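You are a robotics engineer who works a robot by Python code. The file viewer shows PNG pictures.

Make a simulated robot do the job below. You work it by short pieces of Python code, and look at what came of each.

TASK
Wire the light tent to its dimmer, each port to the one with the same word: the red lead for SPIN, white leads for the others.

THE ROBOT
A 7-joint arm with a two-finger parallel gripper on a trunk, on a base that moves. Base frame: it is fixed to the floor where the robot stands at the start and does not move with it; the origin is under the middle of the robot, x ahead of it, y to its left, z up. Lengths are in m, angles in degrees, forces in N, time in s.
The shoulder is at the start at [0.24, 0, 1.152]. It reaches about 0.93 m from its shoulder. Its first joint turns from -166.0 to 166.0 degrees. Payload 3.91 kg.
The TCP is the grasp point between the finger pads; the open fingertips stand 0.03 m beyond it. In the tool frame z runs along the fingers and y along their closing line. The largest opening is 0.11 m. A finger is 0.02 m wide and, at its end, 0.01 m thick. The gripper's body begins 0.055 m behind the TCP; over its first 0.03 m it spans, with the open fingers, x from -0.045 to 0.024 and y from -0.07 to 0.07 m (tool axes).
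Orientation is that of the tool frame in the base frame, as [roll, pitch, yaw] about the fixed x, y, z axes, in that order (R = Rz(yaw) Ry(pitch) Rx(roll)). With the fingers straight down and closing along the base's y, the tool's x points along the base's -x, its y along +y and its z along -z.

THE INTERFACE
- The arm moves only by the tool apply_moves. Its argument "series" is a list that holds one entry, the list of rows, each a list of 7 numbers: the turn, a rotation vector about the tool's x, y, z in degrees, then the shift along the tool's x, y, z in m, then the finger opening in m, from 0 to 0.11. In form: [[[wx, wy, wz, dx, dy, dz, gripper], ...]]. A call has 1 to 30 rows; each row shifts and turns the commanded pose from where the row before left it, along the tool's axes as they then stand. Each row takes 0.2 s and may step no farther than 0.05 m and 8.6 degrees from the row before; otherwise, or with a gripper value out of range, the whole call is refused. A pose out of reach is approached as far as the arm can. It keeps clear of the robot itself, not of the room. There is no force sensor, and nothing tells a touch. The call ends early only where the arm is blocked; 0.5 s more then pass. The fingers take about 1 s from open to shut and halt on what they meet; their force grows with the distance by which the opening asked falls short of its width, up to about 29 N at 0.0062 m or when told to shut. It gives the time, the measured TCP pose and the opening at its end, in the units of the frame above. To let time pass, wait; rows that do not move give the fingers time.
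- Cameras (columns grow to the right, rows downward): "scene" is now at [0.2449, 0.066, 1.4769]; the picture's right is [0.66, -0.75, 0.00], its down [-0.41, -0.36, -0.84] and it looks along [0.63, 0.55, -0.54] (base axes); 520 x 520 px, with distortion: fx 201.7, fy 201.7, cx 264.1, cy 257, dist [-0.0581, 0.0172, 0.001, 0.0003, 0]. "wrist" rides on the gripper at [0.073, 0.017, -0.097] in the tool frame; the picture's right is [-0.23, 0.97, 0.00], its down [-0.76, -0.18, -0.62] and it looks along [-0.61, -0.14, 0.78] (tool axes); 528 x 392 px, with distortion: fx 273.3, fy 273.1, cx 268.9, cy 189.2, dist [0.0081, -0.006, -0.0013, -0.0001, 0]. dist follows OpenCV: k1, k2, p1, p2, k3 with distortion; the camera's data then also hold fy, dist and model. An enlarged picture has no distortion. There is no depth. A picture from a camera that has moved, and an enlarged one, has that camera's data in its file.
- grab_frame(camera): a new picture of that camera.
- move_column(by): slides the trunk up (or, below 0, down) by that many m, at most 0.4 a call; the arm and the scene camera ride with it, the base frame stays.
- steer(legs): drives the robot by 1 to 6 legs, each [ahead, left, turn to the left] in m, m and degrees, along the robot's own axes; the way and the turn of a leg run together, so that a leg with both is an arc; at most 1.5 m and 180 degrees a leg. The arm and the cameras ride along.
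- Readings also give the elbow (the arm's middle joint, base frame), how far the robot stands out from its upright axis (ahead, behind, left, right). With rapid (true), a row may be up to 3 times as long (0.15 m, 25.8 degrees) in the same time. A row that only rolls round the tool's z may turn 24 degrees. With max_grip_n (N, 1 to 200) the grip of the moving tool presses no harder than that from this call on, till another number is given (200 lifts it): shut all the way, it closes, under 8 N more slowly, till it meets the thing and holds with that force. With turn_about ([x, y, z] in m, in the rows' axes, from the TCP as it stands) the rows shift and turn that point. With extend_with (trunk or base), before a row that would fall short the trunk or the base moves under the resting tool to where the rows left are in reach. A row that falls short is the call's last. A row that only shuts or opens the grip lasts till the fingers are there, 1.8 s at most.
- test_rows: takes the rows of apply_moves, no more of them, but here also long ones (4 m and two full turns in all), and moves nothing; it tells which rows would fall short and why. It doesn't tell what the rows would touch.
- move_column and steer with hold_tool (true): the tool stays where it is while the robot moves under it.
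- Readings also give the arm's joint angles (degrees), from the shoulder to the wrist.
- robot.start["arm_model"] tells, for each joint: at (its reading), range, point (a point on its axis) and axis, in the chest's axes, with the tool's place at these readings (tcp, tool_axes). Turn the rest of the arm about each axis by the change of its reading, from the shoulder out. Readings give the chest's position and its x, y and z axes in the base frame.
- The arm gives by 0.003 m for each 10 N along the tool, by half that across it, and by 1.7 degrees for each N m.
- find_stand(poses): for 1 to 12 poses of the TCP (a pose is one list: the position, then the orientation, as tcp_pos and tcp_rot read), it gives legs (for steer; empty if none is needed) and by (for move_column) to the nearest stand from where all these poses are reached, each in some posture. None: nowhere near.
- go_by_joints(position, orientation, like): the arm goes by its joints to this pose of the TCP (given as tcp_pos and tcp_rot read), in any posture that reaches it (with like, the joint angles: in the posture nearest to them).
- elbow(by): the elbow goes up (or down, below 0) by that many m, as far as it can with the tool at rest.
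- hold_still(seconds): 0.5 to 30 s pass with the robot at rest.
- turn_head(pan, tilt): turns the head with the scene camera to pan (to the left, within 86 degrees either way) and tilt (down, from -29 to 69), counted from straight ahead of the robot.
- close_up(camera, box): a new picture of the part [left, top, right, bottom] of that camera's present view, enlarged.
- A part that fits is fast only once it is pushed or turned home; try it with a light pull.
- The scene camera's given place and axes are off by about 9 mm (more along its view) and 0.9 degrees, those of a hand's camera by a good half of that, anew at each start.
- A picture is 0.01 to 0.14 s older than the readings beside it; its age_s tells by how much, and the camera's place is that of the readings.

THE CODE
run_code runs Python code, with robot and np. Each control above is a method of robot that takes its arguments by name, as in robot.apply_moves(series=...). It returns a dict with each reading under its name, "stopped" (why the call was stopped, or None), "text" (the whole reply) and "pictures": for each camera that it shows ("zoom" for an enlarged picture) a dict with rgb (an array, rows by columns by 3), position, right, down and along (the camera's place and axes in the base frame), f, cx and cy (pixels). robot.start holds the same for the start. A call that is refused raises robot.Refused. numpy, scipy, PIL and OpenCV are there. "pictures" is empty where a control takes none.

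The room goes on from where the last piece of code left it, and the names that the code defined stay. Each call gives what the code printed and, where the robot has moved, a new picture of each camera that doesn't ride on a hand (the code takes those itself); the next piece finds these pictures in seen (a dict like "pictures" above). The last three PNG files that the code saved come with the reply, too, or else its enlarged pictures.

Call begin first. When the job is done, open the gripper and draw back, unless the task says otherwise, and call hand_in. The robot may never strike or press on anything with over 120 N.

Request:
begin()

```text
The code runs in /workdir/runs/start0.
time: 0.0
tcp_pos: [0.5268, -0.1049, 1.1908]
tcp_rot: [-179.9, 0.0, 180.0]
grip_width: 0.1101
joint angles: [84.6, 101.7, -52.2, 125.5, -56.4, 111.7, -128.4]
elbow: [0.2998, -0.3467, 1.2439]
trunk travel left (down, up): [-0.667, 0.015]
robot x, y, heading: [0.0004, -0.0005, 0.1]
stands out: [0.578, 0.34, 0.34, 0.415]
chest position: [0.1401, 0.0001, 1.1509]
chest axes: [[1.0, 0.0, 0.0], [0.0, 1.0, 0.0], [0.0, 0.0, 1.0]]
head pan, tilt: [41.4, 33.0]
at 0 s; pictures: scene
```

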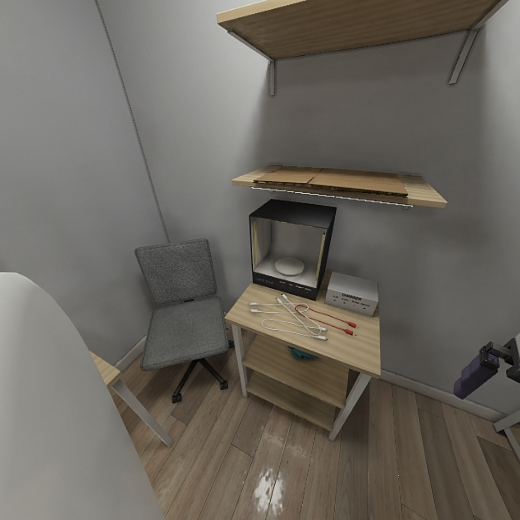

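```python
print(robot.start.keys())
print(robot.start['arm_model'])
r=robot.close_up(camera='scene', box=[220,190,400,370])
print(r['text'])
z=r['pictures']['zoom']
print({k:(v if k!='rgb' else v.shape) for k,v in z.items()})
print({k:(v if k!='rgb' else v.shape) for k,v in robot.start['pictures']['scene'].items()})
r=robot.close_up(camera='scene', box=[240,260,330,350])
r=robot.close_up(camera='scene', box=[300,260,390,350])
```

```text
dict_keys(['stopped', 'text', 'time', 'tcp_pos', 'tcp_rot', 'grip_width', 'joint angles', 'elbow', 'trunk travel left (down, up)', 'robot x, y, heading', 'stands out', 'chest position', 'chest axes', 'head pan, tilt', 'pictures', 'arm_model'])
{'at': [84.59, 101.73, -52.17, 125.51, -56.37, 111.75, -128.37], 'range': [[-164.0, 164.0], [-66.0, 124.0], [-147.0, 147.0], [2.0, 147.0], [-164.0, 164.0], [-115.0, 115.0], [-172.0, 172.0]], 'point': [[0.1, 0.0, 0.1], [0.1, 0.0, 0.0], [0.11, -0.1053, 0.022], [0.1606, -0.3439, 0.0944], [0.2456, -0.284, 0.1552], [0.3868, -0.1058, 0.246], [0.3868, -0.1058, 0.176]], 'axis': [[0.0, 0.0, -1.0], [-0.9955, -0.0943, 0.0], [0.0923, -0.9747, 0.2034], [-0.6257, 0.1021, 0.7734], [0.5769, 0.7279, 0.3706], [-0.7837, 0.6211, 0.0], [0.0001, 0.0001, -1.0]], 'slides': [False, False, False, False, False, False, False], 'tcp': [0.3868, -0.1057, 0.041], 'tool_axes': [[-1.0, 0.0004, -0.0001], [0.0004, 1.0, 0.0001], [0.0001, 0.0001, -1.0]]}
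2.80 times; it has an f, cx and cy of its own
{'position': array([0.2449, 0.066 , 1.4769]), 'right': array([ 0.6609, -0.7505,  0.    ]), 'down': array([-0.4088, -0.36  , -0.8386]), 'along': array([ 0.6294,  0.5543, -0.5447]), 'f': 564.2, 'cx': 126.0, 'cy': 193.1, 'age_s': 0.133, 'rgb': (520, 520, 3)}
{'position': array([0.2449, 0.066 , 1.4769]), 'right': array([ 0.6609, -0.7505,  0.    ]), 'down': array([-0.4088, -0.36  , -0.8386]), 'along': array([ 0.6294,  0.5543, -0.5447]), 'f': 201.7, 'cx': 264.1, 'cy': 257.0, 'fy': 201.7, 'dist': array([-0.0581,  0.0172,  0.001 ,  0.0003,  0.    ]), 'model': 'radial', 'age_s': 0.133, 'rgb': (520, 520, 3)}
at 0 s; pictures: 002_zoom.png, 003_zoom.png, 004_zoom.png
```

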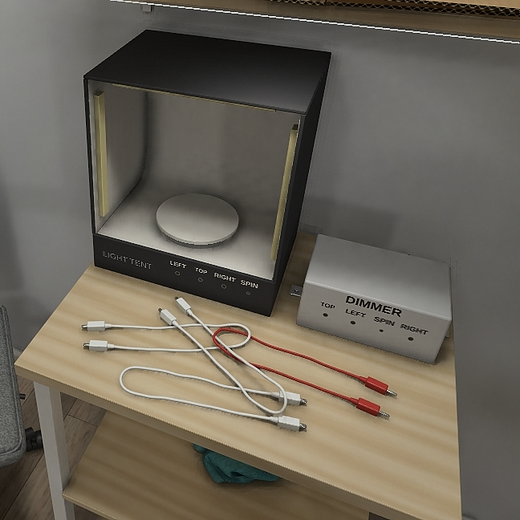

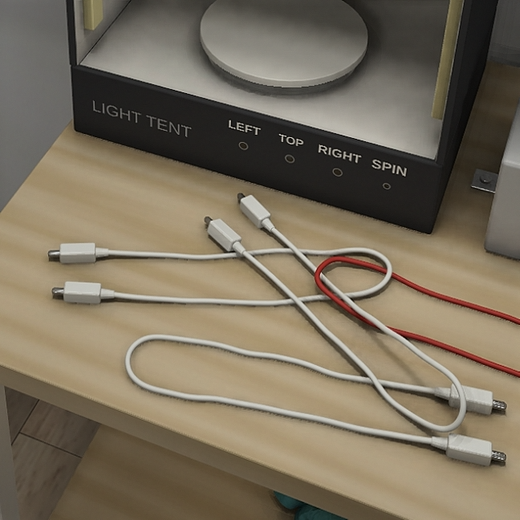

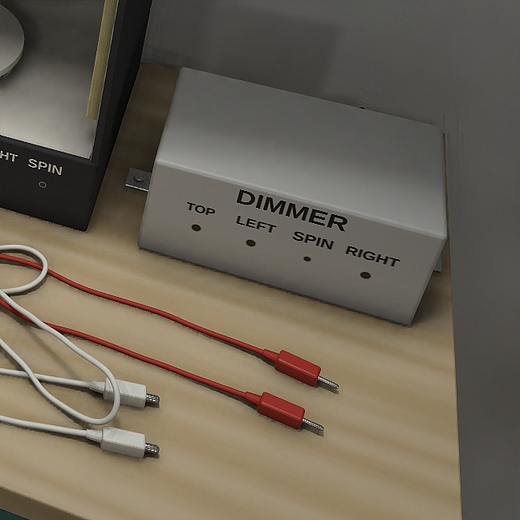

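```python
import cv2, pickle, os
from PIL import Image
from scipy.spatial.transform import Rotation as Rot
np.set_printoptions(precision=4, suppress=True)
def ray(p, uv):
    uv=np.array(uv,float).reshape(-1,2)
    fx=p['f']; fy=p.get('fy',fx)
    K=np.array([[fx,0,p['cx']],[0,fy,p['cy']],[0,0,1]])
    if 'dist' in p:
        n=cv2.undistortPointsIter(uv.reshape(-1,1,2),K,np.array(p['dist']),None,None,(cv2.TERM_CRITERIA_COUNT|cv2.TERM_CRITERIA_EPS,100,1e-9)).reshape(-1,2)
    else:
        n=np.c_[(uv[:,0]-p['cx'])/fx,(uv[:,1]-p['cy'])/fy]
    d=n[:,0:1]*p['right']+n[:,1:2]*p['down']+p['along']
    d/=np.linalg.norm(d,axis=1,keepdims=True)
    return d if len(d)>1 else d[0]
def onz(p,uv,z):
    d=np.atleast_2d(ray(p,uv)); t=(z-p['position'][2])/d[:,2]
    o=p['position']+d*t[:,None]
    return o if len(o)>1 else o[0]
def proj(p,X):
    X=np.atleast_2d(np.array(X,float))-p['position']
    c=np.c_[X@p['right'],X@p['down'],X@p['along']]
    x=c[:,0]/c[:,2]; y=c[:,1]/c[:,2]
    if 'dist' in p:
        k1,k2,p1,p2,k3=p['dist']; r2=x*x+y*y; rad=1+k1*r2+k2*r2*r2+k3*r2**3
        x,y=x*rad+2*p1*x*y+p2*(r2+2*x*x), y*rad+p1*(r2+2*y*y)+2*p2*x*y
    o=np.c_[x*p['f']+p['cx'], y*p.get('fy',p['f'])+p['cy']]
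    return o if len(o)>1 else o[0]
def tri(obs):
    A=np.zeros((3,3)); b=np.zeros(3)
    for p,uv in obs:
        d=ray(p,uv); M=np.eye(3)-np.outer(d,d); A+=M; b+=M@p['position']
    X=np.linalg.solve(A,b)
    return X,[np.round(proj(p,X)-np.array(uv),1) for p,uv in obs]
def save(img,name):
    Image.fromarray(np.ascontiguousarray(img).astype(np.uint8)).save(name)
S0=robot.start['pictures']['scene']
for zz in (0.7,0.75,0.8):
    print(zz, onz(S0,[[225,317],[381,375],[378,310],[252,283]],zz))
print(onz(S0,[[244,397],[332,439],[500,428],[170,445],[176,400],[224,386]],0))
ims=[]
for pan in (80,0,-70):
    r=robot.turn_head(pan=pan,tilt=40)
    ims.append(robot.grab_frame(camera='scene')['pictures']['scene']['rgb'])
save(np.hstack(ims),'look.png')
r=robot.grab_frame(camera='wrist'); save(r['pictures']['wrist']['rgb'],'w.png')
print(r['text'])
```

```text
0.7 [[ 0.614   0.645   0.7   ]
 [ 0.8203 -0.0167  0.7   ]
 [ 1.1546  0.0919  0.7   ]
 [ 0.8839  0.724   0.7   ]]
0.75 [[ 0.5902  0.6077  0.75  ]
 [ 0.7833 -0.0113  0.75  ]
 [ 1.0961  0.0903  0.75  ]
 [ 0.8427  0.6816  0.75  ]]
0.8 [[ 0.5665  0.5705  0.8   ]
 [ 0.7462 -0.006   0.8   ]
 [ 1.0375  0.0886  0.8   ]
 [ 0.8016  0.6393  0.8   ]]
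[[ 0.5962  0.5518  0.    ]
 [ 0.7745  0.015   0.    ]
 [ 1.4808 -0.7136  0.    ]
 [ 0.1464  0.6851  0.    ]
 [ 0.2853  0.8688  0.    ]
 [ 0.5526  0.7035  0.    ]]
taken
at 5 s; pictures: scene, look.png, w.png
```

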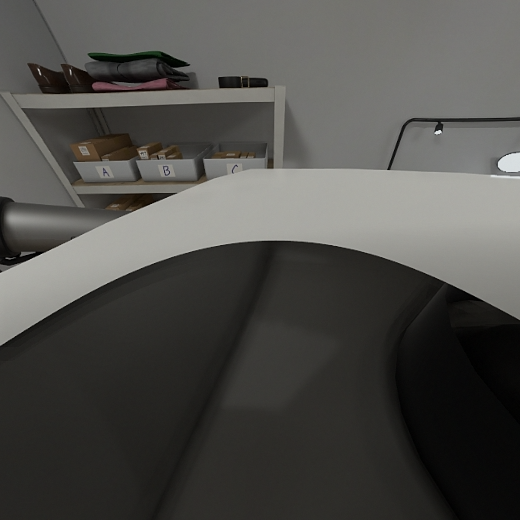

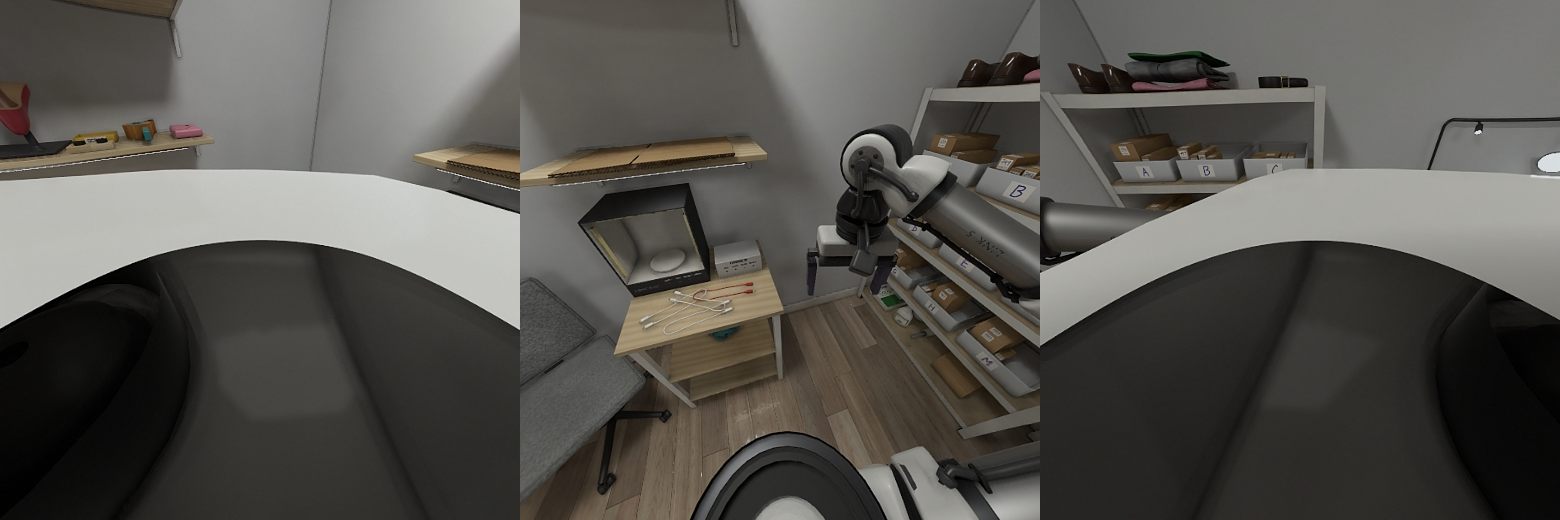

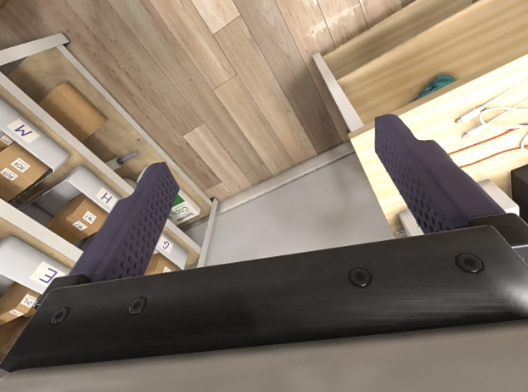

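```python
print(onz(S0,[[143,368],[227,350]],0.47))
robot.turn_head(pan=0,tilt=42)
r=robot.steer(legs=[[0.08,0.03,17]])
print(r['text'])
S1=robot.grab_frame(camera='scene')['pictures']['scene']
print({k:v for k,v in S1.items() if k!='rgb'})
```

```text
[[0.2325 0.8705 0.47  ]
 [0.5841 0.6319 0.47  ]]
time: 8.7
tcp_pos: [0.6094, 0.0973, 1.1924]
tcp_rot: [-180.0, 0.0, -162.9]
grip_width: 0.1101
joint angles: [84.6, 101.7, -52.2, 125.5, -56.4, 111.7, -128.4]
elbow: [0.4679, -0.1975, 1.2482]
trunk travel left (down, up): [-0.667, 0.015]
robot x, y, heading: [0.074, 0.0399, 17.2]
stands out: [0.578, 0.34, 0.34, 0.414]
chest position: [0.2091, 0.0834, 1.1521]
chest axes: [[0.9552, 0.296, -0.0003], [-0.296, 0.9552, -0.0002], [0.0002, 0.0002, 1.0]]
head pan, tilt: [0.1, 42.0]
{'position': array([0.3271, 0.1209, 1.4617]), 'right': array([ 0.2973, -0.9548,  0.0002]), 'down': array([-0.6385, -0.1989, -0.7435]), 'along': array([ 0.7099,  0.2209, -0.6688]), 'f': 201.7, 'cx': 264.1, 'cy': 257.0, 'fy': 201.7, 'dist': array([-0.0581,  0.0172,  0.001 ,  0.0003,  0.    ]), 'model': 'radial', 'age_s': 0.111}
at 9 s; pictures: scene
```

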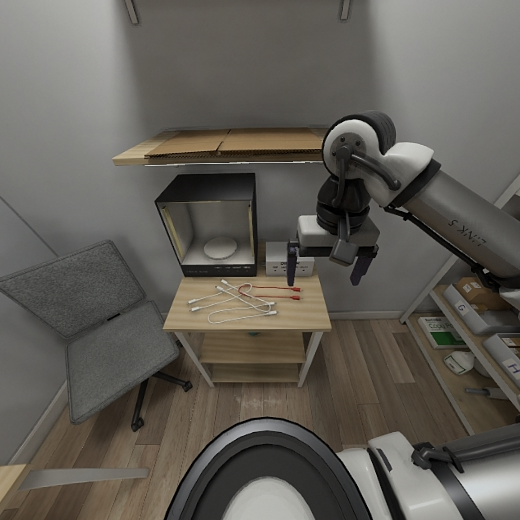

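```python
for n,a,b in [('tbl FL',(225,317),(163,329)),('tbl FR',(381,375),(331,328)),('shelf FL',(232,181),(112,159)),('tent TL',(249,216),(155,202)),('tent TR',(329,229),(252,199))]:
    print(n,tri([(S0,a),(S1,b)]))
Z1=robot.close_up(camera='scene', box=[160,190,340,370])['pictures']['zoom']
Z1a=robot.close_up(camera='scene', box=[180,250,266,336])['pictures']['zoom']
Z1b=robot.close_up(camera='scene', box=[236,245,322,331])['pictures']['zoom']
```

```text
tbl FL (array([0.5323, 0.5194, 0.8711]), [array([-0.4, -0.2]), array([0.6, 0. ])])
tbl FR (array([ 0.7417, -0.0027,  0.8019]), [array([-1.3,  0.1]), array([ 1. , -0.5])])
shelf FL (array([0.6337, 0.5313, 1.3487]), [array([-0.1, -0.3]), array([0.3, 0.5])])
tent TL (array([0.7306, 0.568 , 1.2038]), [array([-0.2, -0.2]), array([0.4, 0.2])])
tent TR (array([1.0079, 0.3771, 1.1121]), [array([-1.2,  0.3]), array([ 1.1, -0.5])])
at 9 s; pictures: 017_zoom.png, 018_zoom.png, 019_zoom.png
```

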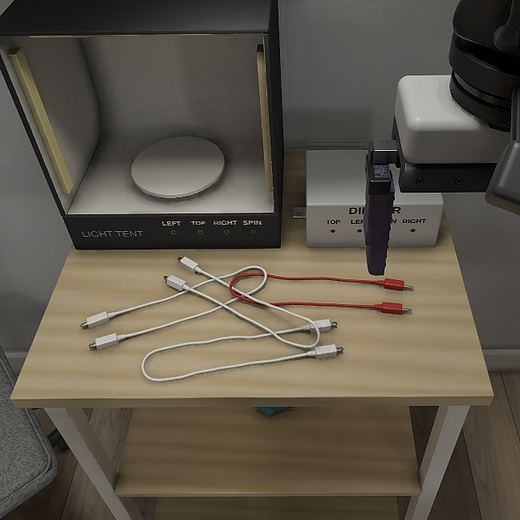

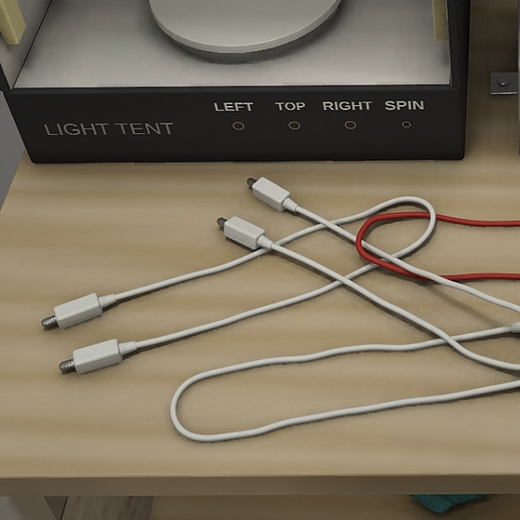

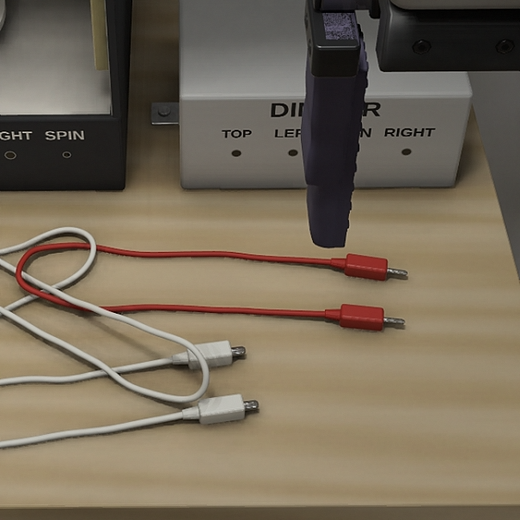

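```python
psi=np.radians(17.0)
RT=Rot.from_euler('z',psi).as_matrix()   # table frame -> base
def T2B(x): return np.array(x,float)@RT.T
def B2T(x): return np.array(x,float)@RT
def onplane(p,uv,n,c):
    d=np.atleast_2d(ray(p,uv)); t=(c-p['position']@n)/(d@n)
    o=p['position']+d*t[:,None]
    return o if len(o)>1 else o[0]
print('floor', B2T(onz(S1,[[335,320],[398,318],[212,387],[300,387]],0)))
for uw in (1.2,):
    print('wall', B2T(onplane(S1,[[165,128],[250,127],[178,173],[254,173]],RT[:,0],uw)))
for z in (0.72,0.75,0.78):
    print(z,B2T(onz(Z1,[[10,400],[493,397],[72,250],[281,249],[307,247],[436,246]],z)))
for z in (1.2,1.25,1.3): print(z,B2T(onz(S1,[[112,159],[300,152],[165,128]],z)))
```

```text
floor [[ 1.2124 -0.551   0.    ]
 [ 1.2255 -1.0837  0.    ]
 [ 0.7275  0.3555  0.    ]
 [ 0.7318 -0.2077  0.    ]]
wall [[1.2    0.3903 1.3349]
 [1.2    0.0759 1.334 ]
 [1.2    0.3862 1.1689]
 [1.2    0.0664 1.1661]]
0.72 [[ 0.7401  0.427   0.72  ]
 [ 0.7481 -0.2454  0.72  ]
 [ 1.0205  0.4266  0.72  ]
 [ 1.0248  0.0594  0.72  ]
 [ 1.0298  0.0136  0.72  ]
 [ 1.0334 -0.2147  0.72  ]]
0.75 [[ 0.7242  0.4106  0.75  ]
 [ 0.7319 -0.2347  0.75  ]
 [ 0.9933  0.4101  0.75  ]
 [ 0.9974  0.0578  0.75  ]
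 [ 1.0022  0.0139  0.75  ]
 [ 1.0057 -0.2052  0.75  ]]
0.78 [[ 0.7084  0.3941  0.78  ]
 [ 0.7157 -0.224   0.78  ]
 [ 0.9661  0.3937  0.78  ]
 [ 0.9701  0.0562  0.78  ]
 [ 0.9747  0.0141  0.78  ]
 [ 0.978  -0.1957  0.78  ]]
1.2 [[ 1.3133  0.7277  1.2   ]
 [ 1.3955 -0.1473  1.2   ]
 [ 2.1066  0.7845  1.2   ]]
1.25 [[ 1.1289  0.5924  1.25  ]
 [ 1.1954 -0.1153  1.25  ]
 [ 1.7706  0.6384  1.25  ]]
1.3 [[ 0.9445  0.4572  1.3   ]
 [ 0.9953 -0.0834  1.3   ]
 [ 1.4346  0.4923  1.3   ]]
at 9 s; pictures: none, as the robot has not moved
```

```python
state={}
def upd(r):
    if 'tcp_pos' in r:
        state['p']=np.array(r['tcp_pos'],float); state['R']=Rot.from_euler('xyz',r['tcp_rot'],degrees=True).as_matrix()
        state['g']=r['grip_width']; state['q']=r.get('joint angles'); state['r']=r
    return r
def toolR(phi,theta,roll=0):
    # phi: heading relative to table frame; theta: tilt of fingers forward; roll about the forward axis
    f=np.array([np.cos(psi+np.radians(phi)),np.sin(psi+np.radians(phi)),0]); ez=np.array([0,0,1.]); t=np.radians(theta)
    z=np.sin(t)*f-np.cos(t)*ez; x=-np.cos(t)*f-np.sin(t)*ez; y=np.cross(z,x)
    R=np.c_[x,y,z]
    return Rot.from_rotvec(np.radians(roll)*f).as_matrix()@R
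def mkrows(p0,R0,p1,R1,g,step=0.03,astep=7.0,nmin=1):
    rv=Rot.from_matrix(R0.T@R1).as_rotvec()
    n=int(max(nmin,np.ceil(np.linalg.norm(p1-p0)/step),np.ceil(np.degrees(np.linalg.norm(rv))/astep)))
    rows=[]; R=R0.copy(); dR=Rot.from_rotvec(rv/n).as_matrix()
    for i in range(n):
        d=R.T@((p1-p0)/n)
        rows.append([float(a) for a in list(np.degrees(rv/n))+list(d)+[g]])
        R=R@dR
    return rows
def rpy(R): return Rot.from_matrix(R).as_euler('xyz',degrees=True)
def show():
    r=state['r']; R=RT.T@state['R']
    y=R[:,1]; phi=np.degrees(np.arctan2(-y[0],y[1])); f=np.array([np.cos(np.radians(phi)),np.sin(np.radians(phi)),0])
    th=np.degrees(np.arctan2(R[:,2]@f,-R[2,2]))
    print('t',r['time'],'T',B2T(state['p']),'phi %.2f th %.2f roll %.2f'%(phi,th,np.degrees(np.arcsin(y[2]))),'g',state['g'],'q',state['q'],'elb',B2T(r['elbow']).round(2),'stop',r['stopped'])
upd(r)
r=upd(robot.hold_still(seconds=0.5)); show()
p1=T2B([0.66,0.08,1.0]); R1=toolR(0,0)
rows=mkrows(state['p'],state['R'],p1,R1,0.11)
print(robot.test_rows(series=[rows])['text'])
r=upd(robot.apply_moves(series=[rows])); show(); print(r['text']); print(r['pictures'].keys())
W=robot.grab_frame(camera='wrist'); print(W.keys()); W=W['pictures']['wrist']; save(W['rgb'],'w.png')
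print({k:v for k,v in W.items() if k!='rgb'})
```

```text
t 9.2 T [ 0.6114 -0.085   1.1925] phi 0.10 th 0.00 roll -0.00 g 0.1101 q [84.6, 101.7, -52.2, 125.5, -56.4, 111.7, -128.4] elb [ 0.38 -0.32  1.25] stop None
every row is in reach
t 11.5 T [0.6626 0.0815 1.0003] phi 0.10 th 0.00 roll -0.10 g 0.1101 q [58.0, 104.5, -86.7, 133.8, -77.2, 82.5, -104.6] elb [ 0.54 -0.26  1.24] stop None
time: 11.5
tcp_pos: [0.6098, 0.2717, 1.0003]
tcp_rot: [-179.9, 0.0, -162.9]
grip_width: 0.1101
joint angles: [58.0, 104.5, -86.7, 133.8, -77.2, 82.5, -104.6]
elbow: [0.5895, -0.0894, 1.2436]
joints allow a turn about the tool's z of: [280.0, -70.0]
trunk travel left (down, up): [-0.667, 0.015]
robot x, y, heading: [0.0743, 0.0401, 17.2]
stands out: [0.623, 0.34, 0.34, 0.346]
chest position: [0.2101, 0.0848, 1.1537]
chest axes: [[0.9551, 0.2963, 0.0001], [-0.2963, 0.9551, 0.0001], [-0.0001, -0.0001, 1.0]]
head pan, tilt: [0.1, 42.0]
dict_keys([])
dict_keys(['stopped', 'text', 'taken', 'pictures'])
{'position': array([0.5353, 0.2677, 1.0964]), 'right': array([-0.0711,  0.9975, -0.0019]), 'down': array([0.7804, 0.0568, 0.6227]), 'along': array([ 0.6212,  0.0427, -0.7825]), 'f': 273.3, 'cx': 268.9, 'cy': 189.2, 'fy': 273.1, 'dist': array([ 0.0081, -0.006 , -0.0013, -0.0001,  0.    ]), 'model': 'radial', 'age_s': 0.13}
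at 11 s; pictures: scene, w.png
```

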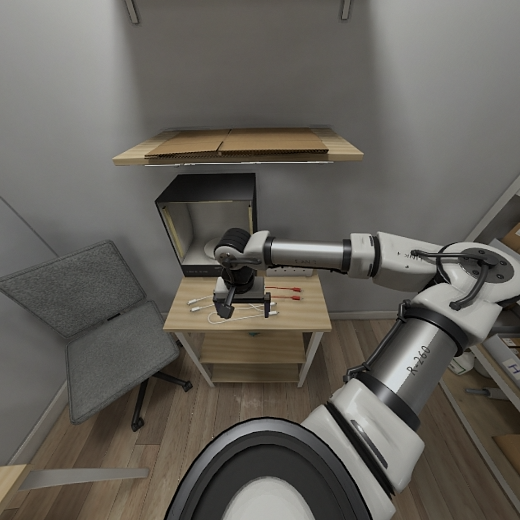

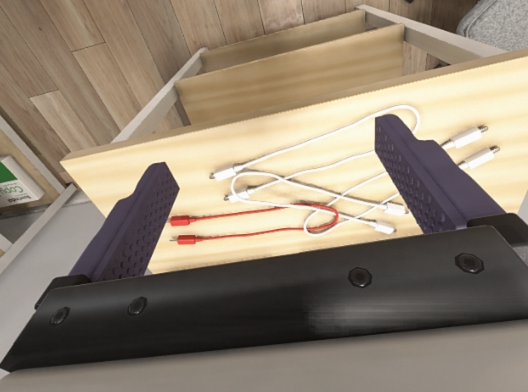

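```python
import time
def goto(pT,R,g=None,step=0.03,astep=7.0,nmin=1,test=True,verbose=True,**kw):
    if g is None: g=state['gc']
    state['gc']=g
    rows=mkrows(state['p'],state['R'],T2B(pT),R,g,step,astep,nmin)
    for i in range(0,len(rows),30):
        ch=rows[i:i+30]
        if test:
            t=robot.test_rows(series=[ch])['text']
            if 'every row is in reach' not in t:
                print('NOT MOVED:',t); return False
        r=upd(robot.apply_moves(series=[ch],**kw))
        if r['stopped']: print('STOPPED',r['stopped']); break
    if verbose: show()
    return not r['stopped']
state['gc']=0.11
frames={}
def wgrab(name=None,box=None):
    if box is None: p=robot.grab_frame(camera='wrist')['pictures']['wrist']
    else: p=robot.close_up(camera='wrist',box=[int(b) for b in box])['pictures']['zoom']
    p=dict(p); p['tp']=state['p'].copy(); p['tR']=state['R'].copy()
    if name: frames[name]=p
    return p
goto([0.78,0.08,0.93],toolR(0,25))
W=wgrab('a0'); save(W['rgb'],'w.png')
t=time.time()
Z=wgrab('a0z',[130,40,400,240]); print({k:(v if k!='rgb' else v.shape) for k,v in Z.items()}); print(time.time()-t)
save(Z['rgb'],'z.png')
```

```text
t 13.0 T [0.7762 0.0776 0.9287] phi 0.01 th 25.10 roll 0.45 g 0.1101 q [54.4, 100.0, -101.4, 129.6, -115.2, 69.4, -97.6] elb [ 0.56 -0.25  1.21] stop None
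{'position': array([0.612 , 0.2871, 0.9861]), 'right': array([-0.0899,  0.9907,  0.1021]), 'down': array([ 0.4604, -0.0496,  0.8863]), 'along': array([ 0.8832,  0.1266, -0.4516]), 'f': 535.2, 'cx': 271.5, 'cy': 292.1, 'age_s': 0.111, 'rgb': (393, 528, 3), 'tp': array([0.7196, 0.3011, 0.9287]), 'tR': array([[-0.8669, -0.2926,  0.4036],
       [-0.2617,  0.9562,  0.131 ],
       [-0.4242,  0.0079, -0.9055]])}
0.43355870246887207
at 13 s; pictures: scene, w.png, z.png
```

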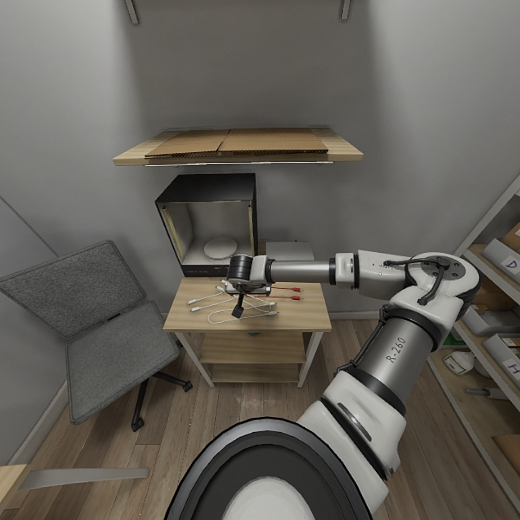

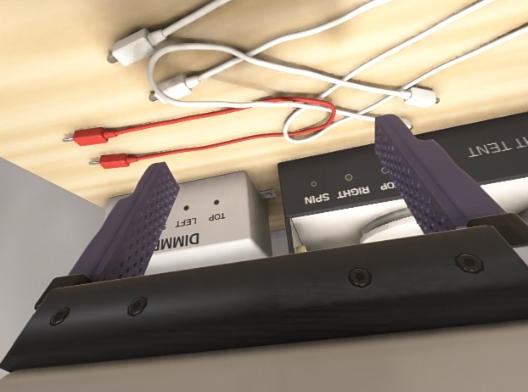

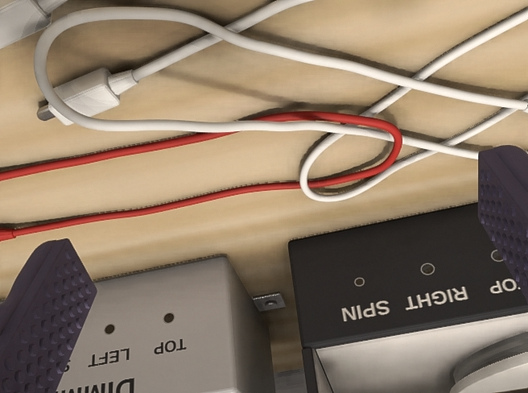

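```python
for i in range(3):
    upd(robot.hold_still(seconds=0.5)); show(); print(state['r']['chest position'],state['r']['robot x, y, heading'])
for i in range(3):
    upd(robot.apply_moves(series=[[[0,0,0,0,0,0,0.11]]])); show()
for d in (0.01,-0.01,0.01,-0.01):
    upd(robot.apply_moves(series=[[[0,0,0,0,d,0,0.11]]])); show()
    upd(robot.hold_still(seconds=0.5)); show()
```

```text
t 13.5 T [0.7761 0.078  0.9286] phi 0.01 th 25.10 roll 0.45 g 0.1101 q [54.4, 100.0, -101.4, 129.6, -115.2, 69.4, -97.6] elb [ 0.56 -0.25  1.21] stop None
[0.2102, 0.0848, 1.1537] [0.0743, 0.04, 17.2]
t 14.0 T [0.7761 0.078  0.9287] phi 0.01 th 25.10 roll 0.45 g 0.1101 q [54.4, 100.0, -101.3, 129.6, -115.2, 69.4, -97.6] elb [ 0.56 -0.25  1.21] stop None
[0.2102, 0.0848, 1.1537] [0.0743, 0.04, 17.2]
t 14.5 T [0.7761 0.078  0.9287] phi 0.01 th 25.10 roll 0.45 g 0.1101 q [54.4, 100.0, -101.3, 129.6, -115.2, 69.4, -97.6] elb [ 0.56 -0.25  1.21] stop None
[0.2102, 0.0848, 1.1537] [0.0743, 0.04, 17.2]
t 14.8 T [0.7761 0.078  0.9286] phi 0.01 th 25.10 roll 0.45 g 0.1101 q [54.4, 100.0, -101.3, 129.6, -115.2, 69.4, -97.6] elb [ 0.56 -0.25  1.21] stop None
t 15.1 T [0.7761 0.078  0.9286] phi 0.01 th 25.10 roll 0.45 g 0.1101 q [54.4, 100.0, -101.3, 129.6, -115.2, 69.4, -97.6] elb [ 0.56 -0.25  1.21] stop None
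t 15.4 T [0.7761 0.078  0.9286] phi 0.01 th 25.10 roll 0.45 g 0.1101 q [54.4, 100.0, -101.3, 129.6, -115.2, 69.4, -97.6] elb [ 0.56 -0.25  1.21] stop None
t 16.1 T [0.7762 0.0882 0.9288] phi 0.01 th 25.10 roll 0.45 g 0.1101 q [52.7, 99.9, -101.3, 129.2, -115.2, 70.1, -96.5] elb [ 0.57 -0.24  1.21] stop None
t 16.6 T [0.7758 0.0885 0.9287] phi 0.01 th 25.10 roll 0.45 g 0.1101 q [52.7, 99.9, -101.3, 129.2, -115.2, 70.1, -96.4] elb [ 0.57 -0.24  1.21] stop None
t 17.1 T [0.778  0.0771 0.9294] phi 0.01 th 25.10 roll 0.45 g 0.1101 q [54.4, 100.1, -101.4, 129.4, -115.1, 69.2, -97.8] elb [ 0.56 -0.25  1.21] stop None
t 17.6 T [0.7781 0.0775 0.9294] phi 0.01 th 25.10 roll 0.45 g 0.1101 q [54.3, 100.1, -101.4, 129.4, -115.1, 69.2, -97.8] elb [ 0.56 -0.25  1.21] stop None
t 18.2 T [0.7771 0.088  0.9292] phi 0.01 th 25.10 roll 0.45 g 0.1101 q [52.6, 100.0, -101.4, 129.1, -115.1, 69.9, -96.4] elb [ 0.57 -0.24  1.21] stop None
t 18.7 T [0.777  0.0878 0.9293] phi 0.01 th 25.10 roll 0.45 g 0.1101 q [52.6, 100.0, -101.4, 129.1, -115.1, 69.9, -96.5] elb [ 0.57 -0.24  1.21] stop None
t 19.4 T [0.7767 0.078  0.9294] phi 0.13 th 25.10 roll 0.27 g 0.1101 q [54.5, 100.3, -101.4, 129.6, -115.0, 69.2, -97.7] elb [ 0.56 -0.25  1.21] stop None
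t 19.9 T [0.7768 0.0781 0.9292] phi 0.07 th 25.10 roll 0.36 g 0.1101 q [54.5, 100.3, -101.4, 129.6, -115.0, 69.1, -97.7] elb [ 0.56 -0.25  1.21] stop None
at 20 s; pictures: scene
```

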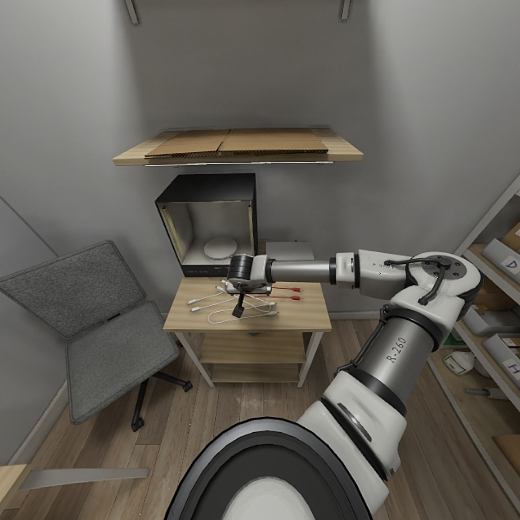

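```python
state['cp']=T2B([0.7772,0.0783,0.9293]); state['cR']=toolR(0.0,25.05,0.2)
def runrows(rows,test=True,**kw):
    ok=True
    for i in range(0,len(rows),30):
        ch=rows[i:i+30]
        if test:
            t=robot.test_rows(series=[ch])['text']
            if 'every row is in reach' not in t:
                print('NOT MOVED:',t); return False
        r=upd(robot.apply_moves(series=[ch],**kw))
        for row in ch:
            state['cp']=state['cp']+state['cR']@np.array(row[3:6]); state['cR']=state['cR']@Rot.from_rotvec(np.radians(row[:3])).as_matrix()
        if r['stopped']:
            print('STOPPED',r['stopped'],r['text']); state['cp']=state['p'].copy(); state['cR']=state['R'].copy(); return False
    return True
def goto(pT,R=None,g=None,step=0.03,astep=7.0,nmin=1,test=True,verbose=True,settle=0,**kw):
    if g is None: g=state['gc']
    if R is None: R=state['cR']
    state['gc']=g
    rows=mkrows(state['cp'],state['cR'],T2B(pT),R,g,step,astep,nmin)
    ok=runrows(rows,test,**kw)
    if settle: upd(robot.hold_still(seconds=settle))
    if verbose: show(); print('   err mm',(B2T(state['p']-state['cp'])*1000).round(1))
    return ok
def cur(): return B2T(state['cp'])
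ims=[]
for n,(p,R) in {'b0':([0.80,-0.10,0.90],toolR(0,25)),'b1':([0.80,0.17,0.90],toolR(0,25))}.items():
    goto(p,R,settle=0.5)
    W=wgrab(n); Z=wgrab(n+'z',[160,100,380,264]); ims.append(np.hstack([W['rgb'],Z['rgb'][:392]]))
save(np.vstack(ims),'w.png')
```

```text
t 22.2 T [ 0.7986 -0.0998  0.9019] phi 0.11 th 25.20 roll -0.18 g 0.1101 q [75.5, 100.4, -106.4, 122.1, -111.4, 54.5, -124.7] elb [ 0.45 -0.32  1.21] stop None
   err mm [-1.4  0.2  1.9]
t 25.2 T [0.8004 0.1684 0.8988] phi 0.11 th 25.20 roll -0.18 g 0.1101 q [37.7, 94.0, -104.0, 119.7, -119.4, 74.0, -91.1] elb [ 0.63 -0.17  1.18] stop None
   err mm [ 0.4 -1.6 -1.2]
at 25 s; pictures: scene, w.png
```

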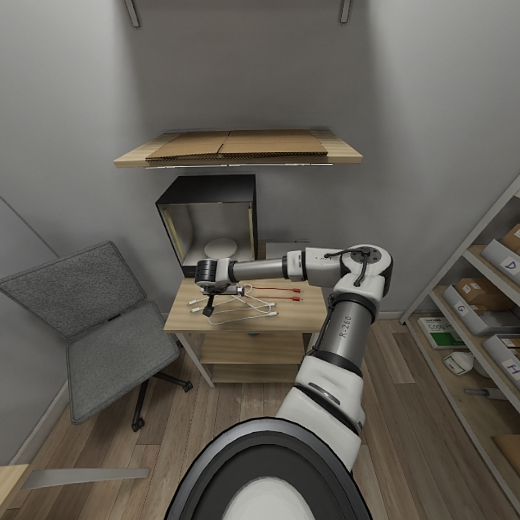

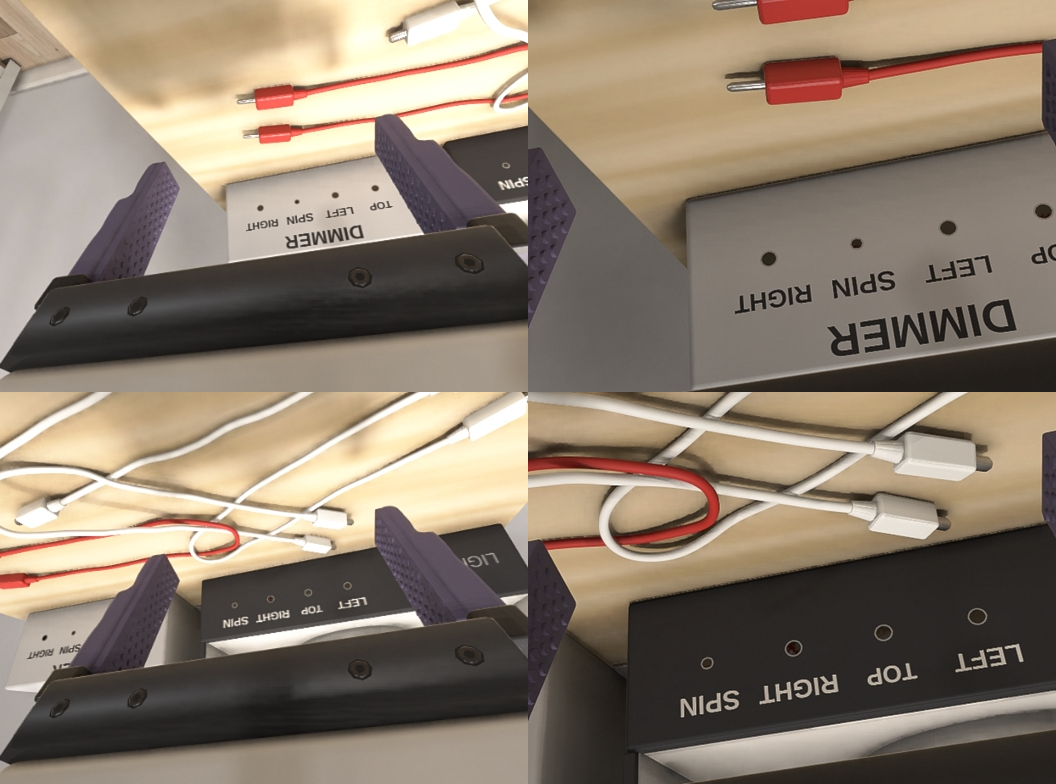

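```python
F=frames
P0={}
obs={'dTOP':[('a0',(216.5,202.5)),('b0',(375,188.5))],
'dLEFT':[('a0',(186,207.5)),('b0',(335,195))],
'dSPIN':[('b0',(297,201.5)),('b1',(73,633-392))],
'dRIGHT':[('b0',(260.5,208)),('b1',(44.5,638-392))],
'tSPIN':[('a0',(314,184)),('b0',(506,165.5)),('b1',(234.5,605-392))],
'tRIGHT':[('a0',(348.5,177)),('b1',(270.5,599-392))],
'tTOP':[('a0',(385,170.5)),('b1',(308,592.5-392))],
'dBL':[('a0',(245,171)),('b1',(140,590-392))],
'tBR':[('a0',(278.5,163)),('b0',(446,142)),('b1',(202,580-392))],
'redtip1':[('a0',(64,138.5)),('b0',(237,102))],
'redtip2':[('a0',(90,162)),('b0',(243,136.5))],
}
for k,o in obs.items():
    X,e=tri([(F[n],uv) for n,uv in o]); P0[k]=B2T(X); print(k,B2T(X),e)
```

```text
dTOP [ 0.9582 -0.0157  0.843 ] [array([-0. ,  0.1]), array([ 0. , -0.1])]
dLEFT [ 0.9583 -0.0558  0.8424] [array([0. , 0.3]), array([-0. , -0.4])]
dSPIN [ 0.959  -0.0956  0.8424] [array([-0. , -0.1]), array([0. , 0.2])]
dRIGHT [ 0.9598 -0.1356  0.8424] [array([-0. , -0.2]), array([0. , 0.2])]
tSPIN [0.957  0.1044 0.8428] [array([ 0.2, -0. ]), array([-0.1, -0.1]), array([-0.1,  0.2])]
tRIGHT [0.9581 0.144  0.8419] [array([0.1, 0.3]), array([-0.1, -0.3])]
tTOP [0.9573 0.1841 0.8425] [array([0. , 0.1]), array([-0. , -0.1])]
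dBL [0.8906 0.0393 0.8448] [array([-0.8, -3. ]), array([1. , 3.3])]
tBR [0.9592 0.0661 0.8038] [array([-0.2,  0.1]), array([ 0.1, -0.4]), array([0.2, 0.4])]
redtip1 [ 0.8406 -0.1227  0.805 ] [array([0.3, 0.7]), array([-0.2, -0.8])]
redtip2 [ 0.8808 -0.13    0.8056] [array([0.2, 0.6]), array([-0.1, -0.7])]
at 25 s; pictures: none, as the robot has not moved
```

```python
def zoomat(X,w=88,name=None,cam=None):
    cam=cam or wgrab()
    c=proj(cam,T2B(X)); h=w*392/528
    l=np.clip(c[0]-w/2,0,528-w); t=np.clip(c[1]-h/2,0,392-h)
    return wgrab(name,[round(l),round(t),round(l)+w,round(t)+round(h)])
def pad(im,h=392,w=528):
    o=np.zeros((h,w,3),np.uint8); o[:min(h,im.shape[0]),:min(w,im.shape[1])]=im[:h,:w]; return o
def grid(ims,nc=2,flip=False):
    ims=[pad(i[::-1,::-1] if flip else i) for i in ims]
    while len(ims)%nc: ims.append(np.zeros_like(ims[0]))
    return np.vstack([np.hstack(ims[i:i+nc]) for i in range(0,len(ims),nc)])
goto([0.86,0.16,0.88],toolR(0,35),settle=0.5)
W=wgrab('c0')
a=zoomat([0.958,0.124,0.842],cam=W); b=zoomat([0.958,0.204,0.842],cam=W)
c=zoomat([0.90,0.215,0.806],cam=W)
save(grid([W['rgb'],a['rgb'],b['rgb'],c['rgb']],flip=True),'w.png')
goto([0.86,-0.075,0.88],toolR(0,35),settle=0.5)
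W=wgrab('c1')
a=zoomat([0.958,-0.036,0.842],cam=W); b=zoomat([0.958,-0.116,0.842],cam=W)
c=zoomat([0.88,-0.105,0.806],w=130,cam=W)
save(grid([W['rgb'],a['rgb'],b['rgb'],c['rgb']],flip=True),'w2.png')
```

```text
t 26.7 T [0.8616 0.1598 0.8804] phi -0.01 th 34.80 roll -0.16 g 0.1101 q [36.4, 92.2, -108.2, 113.1, -132.0, 68.5, -90.1] elb [ 0.63 -0.17  1.16] stop None
   err mm [ 1.6 -0.2  0.4]
t 29.2 T [ 0.8602 -0.0755  0.8811] phi 0.19 th 34.80 roll -0.16 g 0.1101 q [66.6, 100.7, -112.7, 116.3, -126.1, 46.2, -111.3] elb [ 0.5  -0.29  1.2 ] stop None
   err mm [ 0.2 -0.5  1.1]
at 29 s; pictures: scene, w.png, w2.png
```

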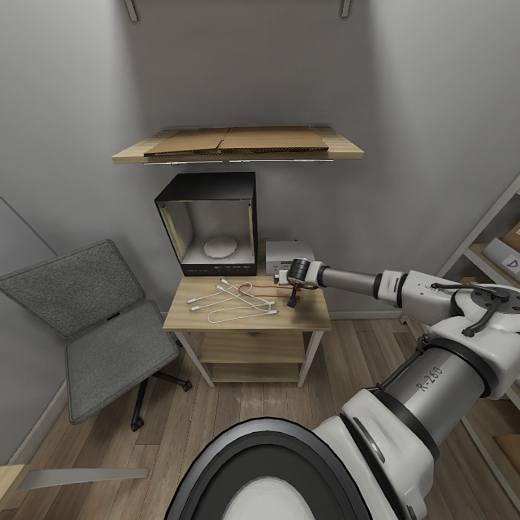

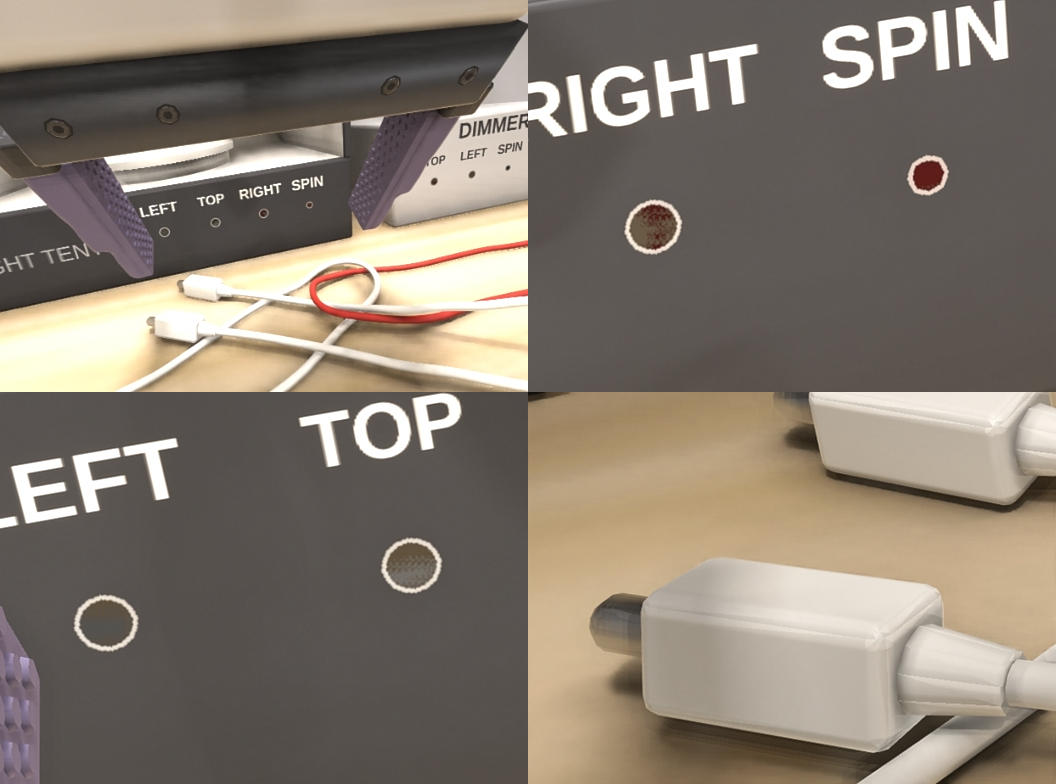

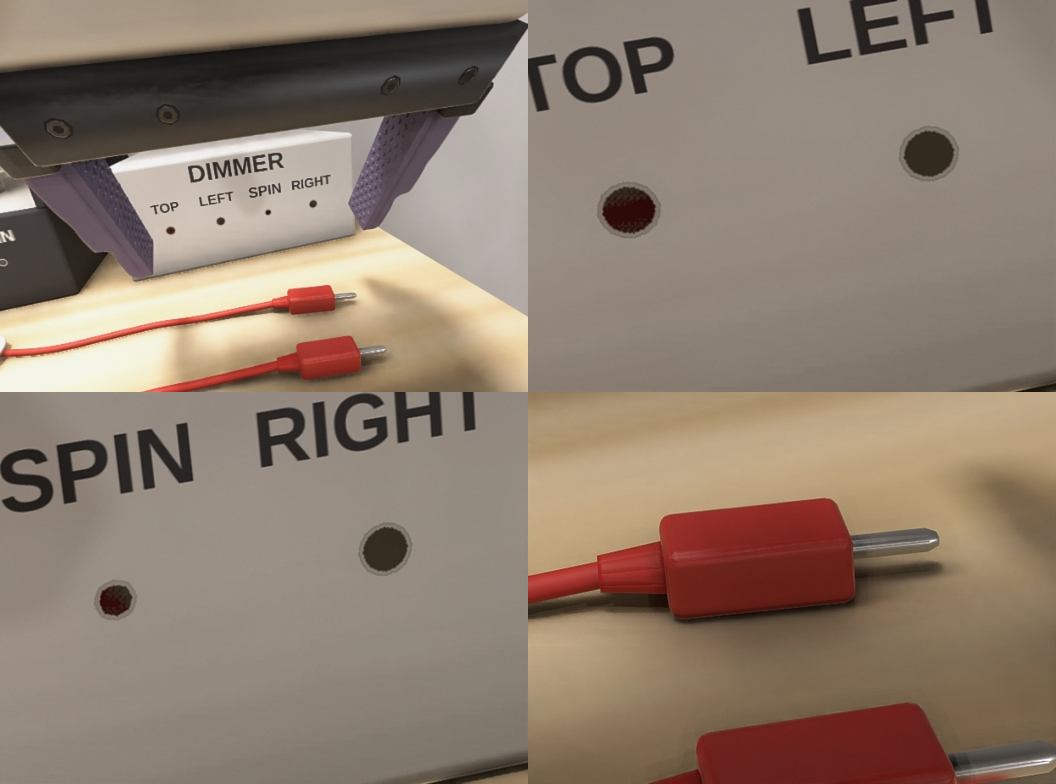

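```python
PORT={'dTOP':[0.9582,-0.0157,0.8425],'dLEFT':[0.9585,-0.0557,0.8425],'dSPIN':[0.959,-0.0956,0.8425],'dRIGHT':[0.9595,-0.1356,0.8425],
'tSPIN':[0.9575,0.1044,0.8425],'tRIGHT':[0.9575,0.144,0.8425],'tTOP':[0.9573,0.1841,0.8425],'tLEFT':[0.957,0.2241,0.8425]}
PORT={k:np.array(v) for k,v in PORT.items()}
def rectify(p,c,a,b,ha,hb,res):
    # image of the plane c + s*a + t*b (table frame); columns along a, rows along b
    s=np.arange(-ha,ha+1e-9,res); t=np.arange(-hb,hb+1e-9,res)
    SS,TT=np.meshgrid(s,t)
    X=np.array(c)+SS.reshape(-1,1)*np.array(a)+TT.reshape(-1,1)*np.array(b)
    uv=proj(p,T2B(X)).reshape(SS.shape+(2,)).astype(np.float32)
    return cv2.remap(np.ascontiguousarray(p['rgb']),uv[...,0],uv[...,1],cv2.INTER_CUBIC),s,t
def findport(p,k,search=0.007,c=None):
    res=0.0001; c=PORT[k] if c is None else c
    H=search+0.006
    uvc=proj(p,T2B(c))
    if not(15<uvc[0]<p['rgb'].shape[1]-15 and 15<uvc[1]<p['rgb'].shape[0]-15): return None
    im,s,t=rectify(p,c,[0,-1,0],[0,0,-1],H,H,res)
    g=im.astype(np.float32).mean(2)
    yy,xx=np.mgrid[-50:51,-50:51]; rr=np.hypot(xx,yy)*0.1
    best=None
    for r0 in ((1.7,1.85,2.0,2.15,2.3) if 'SPIN' in k else (2.7,2.85,3.0,3.15,3.3)):
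        tp=np.exp(-((rr-r0-0.2)/0.35)**2) if k[0]=='t' else 1/(1+np.exp(-(rr-r0)/0.12))
        m=cv2.matchTemplate(g,tp.astype(np.float32),cv2.TM_CCOEFF_NORMED)
        _,mx,_,loc=cv2.minMaxLoc(m)
        if best is None or mx>best[0]: best=(mx,loc,m,r0)
    mx,(x,y),m,r0=best
    if not(0<x<m.shape[1]-1 and 0<y<m.shape[0]-1): return None
    dx=0.5*(m[y,x-1]-m[y,x+1])/(m[y,x-1]-2*m[y,x]+m[y,x+1]); dy=0.5*(m[y-1,x]-m[y+1,x])/(m[y-1,x]-2*m[y,x]+m[y+1,x])
    X=c+np.array([0,-(s[0]+(x+dx+50)*res),-(t[0]+(y+dy+50)*res)])
    return dict(uv=proj(p,T2B(X)),X=X,score=mx,r=r0)
CAL=[]
def calshot(keys):
    W=wgrab(); out=[]
    for pair in keys:
        c=np.mean([PORT[k] for k in pair],0)
        uv=proj(W,T2B(c))
        if not(0<uv[0]<528 and 0<uv[1]<260): continue
        Z=zoomat(c,w=110,cam=W)
        for k in pair:
            f=findport(Z,k)
            if f and f['score']>0.7:
                out.append((k,Z,f['uv'])); print('  ',k,((f['X']-PORT[k])*1000).round(2),round(f['score'],2),f['r'])
    CAL.append(out)
DP=[('dTOP','dLEFT'),('dSPIN','dRIGHT')]; TP=[('tSPIN','tRIGHT'),('tTOP','tLEFT')]
calshot(DP)
for p,R,K in [([0.86,-0.10,0.89],toolR(25,30),DP),([0.86,-0.03,0.89],toolR(-25,30),DP),([0.87,-0.07,0.90],toolR(0,20,18),DP),([0.87,-0.07,0.90],toolR(0,20,-18),DP),([0.80,0.04,0.90],toolR(0,45),DP+TP),
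   ([0.86,0.13,0.89],toolR(25,30),TP),([0.86,0.21,0.89],toolR(-25,30),TP),([0.87,0.16,0.90],toolR(0,20,18),TP),([0.87,0.16,0.90],toolR(0,20,-18),TP),([0.89,0.16,0.875],toolR(0,30),TP)]:
    if goto(p,R,settle=0.5): calshot(K)
```

```text
dTOP [0.   0.41 1.5 ] 0.98 3.3
   dLEFT [0.   0.6  1.55] 0.98 3.3
   dSPIN [0.   0.63 1.47] 0.98 2.3
   dRIGHT [0.   0.69 1.47] 0.98 3.3
t 30.9 T [ 0.8615 -0.1017  0.8913] phi 25.10 th 29.70 roll -0.17 g 0.1101 q [68.0, 107.2, -115.9, 108.1, -88.6, 31.6, -165.2] elb [ 0.49 -0.29  1.24] stop None
   err mm [ 1.5 -1.7  1.3]
   dTOP [0.   2.01 0.08] 0.98 3.3
   dLEFT [0.   1.95 0.08] 0.98 3.3
   dSPIN [ 0.    1.83 -0.04] 0.98 2.3
   dRIGHT [ 0.    1.82 -0.12] 0.98 3.3
t 33.5 T [ 0.861  -0.0294  0.8906] phi -25.00 th 30.00 roll 0.17 g 0.1101 q [53.4, 103.9, -111.9, 114.3, -118.9, 64.3, -82.8] elb [ 0.56 -0.24  1.22] stop None
   err mm [1.  0.6 0.6]
   dTOP [ 0.   -0.87 -1.3 ] 0.98 3.3
   dLEFT [ 0.   -1.01 -1.17] 0.98 3.3
   dSPIN [ 0.   -1.42 -1.16] 0.98 2.3
   dRIGHT [ 0.   -1.76 -1.07] 0.98 3.3
t 35.3 T [ 0.8706 -0.0693  0.9009] phi -0.07 th 20.97 roll 18.02 g 0.1101 q [67.5, 97.0, -104.9, 103.5, -83.2, 47.4, -143.4] elb [ 0.49 -0.3   1.18] stop None
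   err mm [0.6 0.7 0.9]
   dTOP [ 0.   -1.36 -0.35] 0.99 3.3
   dLEFT [ 0.   -1.37 -0.4 ] 0.98 3.3
   dSPIN [ 0.   -1.54 -0.63] 0.98 2.3
   dRIGHT [ 0.   -1.69 -0.78] 0.98 3.3
t 37.4 T [ 0.8716 -0.0704  0.9006] phi 0.20 th 20.86 roll -18.03 g 0.1101 q [51.3, 109.4, -115.5, 107.8, -107.3, 63.9, -120.2] elb [ 0.57 -0.23  1.25] stop None
   err mm [ 1.6 -0.4  0.6]
   dTOP [ 0.    0.14 -0.89] 0.98 3.3
   dLEFT [ 0.    0.17 -0.88] 0.98 3.3
   dSPIN [ 0.    0.03 -1.03] 0.98 2.3
   dRIGHT [ 0.   -0.01 -1.15] 0.98 3.3
t 39.4 T [0.8026 0.0394 0.9007] phi -0.17 th 44.90 roll -0.07 g 0.1101 q [58.9, 99.2, -112.7, 133.6, -148.6, 63.9, -83.5] elb [ 0.54 -0.27  1.19] stop None
   err mm [ 2.6 -0.6  0.7]
   dTOP [ 0.   -0.66  0.64] 0.98 3.3
   dLEFT [ 0.   -0.66  0.68] 0.98 3.3
   dRIGHT [ 0.   -1.1   0.61] 0.99 3.3
   tSPIN [ 0.   -0.78  0.48] 0.91 2.3
   tTOP [ 0.   -0.29  0.3 ] 0.93 3.3
   tLEFT [ 0.   -0.24  0.27] 0.92 3.3
t 41.3 T [0.8601 0.1302 0.8922] phi 25.00 th 29.80 roll 0.17 g 0.1101 q [42.2, 107.0, -114.3, 113.3, -111.6, 41.7, -120.7] elb [ 0.61 -0.19  1.24] stop None
   err mm [0.1 0.2 2.2]
   tSPIN [ 0.    1.26 -1.87] 0.91 2.3
   tRIGHT [ 0.    1.7  -1.89] 0.94 3.3
   tTOP [ 0.    1.65 -1.85] 0.92 3.3
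   tLEFT [ 0.    1.7  -1.76] 0.93 3.3
t 43.8 T [0.8598 0.2093 0.8916] phi -25.15 th 29.90 roll -0.09 g 0.1101 q [19.7, 101.6, -111.5, 102.3, -112.3, 76.9, -66.3] elb [ 0.67 -0.07  1.21] stop None
   err mm [-0.2 -0.7  1.6]
   tSPIN [ 0.   -1.84  0.43] 0.92 2.3
   tRIGHT [ 0.   -1.53  0.14] 0.94 3.3
   tTOP [ 0.   -1.49 -0.03] 0.93 3.3
   tLEFT [ 0.   -1.27 -0.19] 0.92 3.3
t 45.7 T [0.8726 0.1606 0.8996] phi 0.03 th 21.05 roll 17.92 g 0.1101 q [41.9, 96.3, -104.8, 106.3, -101.4, 50.0, -106.9] elb [ 0.61 -0.19  1.18] stop None
   err mm [ 2.6  0.6 -0.4]
   tSPIN [ 0.   -1.31 -0.08] 0.93 2.3
   tRIGHT [ 0.   -0.99 -0.19] 0.94 3.3
   tTOP [ 0.   -1.12 -0.14] 0.94 3.3
   tLEFT [ 0.   -1.21 -0.05] 0.94 3.3
t 48.0 T [0.8712 0.1614 0.8996] phi -0.00 th 21.10 roll -18.11 g 0.1101 q [21.5, 106.1, -114.9, 99.2, -102.2, 75.6, -102.9] elb [ 0.66 -0.08  1.24] stop None
   err mm [ 1.2  1.4 -0.4]
   tSPIN [ 0.    0.67 -1.09] 0.92 2.3
   tRIGHT [ 0.    1.08 -1.31] 0.87 3.3
   tTOP [ 0.    1.18 -1.43] 0.92 3.3
   tLEFT [ 0.   1.3 -1.4] 0.72 3.3
t 49.6 T [0.8902 0.1609 0.8752] phi 0.15 th 29.80 roll 0.09 g 0.1101 q [31.1, 101.4, -114.0, 105.2, -118.1, 58.0, -92.9] elb [ 0.65 -0.14  1.2 ] stop None
   err mm [0.2 0.9 0.2]
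   tSPIN [ 0.   -0.74 -0.89] 0.91 2.3
   tRIGHT [ 0.   -0.28 -1.02] 0.89 3.3
   tTOP [ 0.   -0.21 -1.05] 0.92 3.3
   tLEFT [ 0.   -0.03 -1.07] 0.87 3.3
at 50 s; pictures: scene, 129_zoom.png, 134_zoom.png, 135_zoom.png
```

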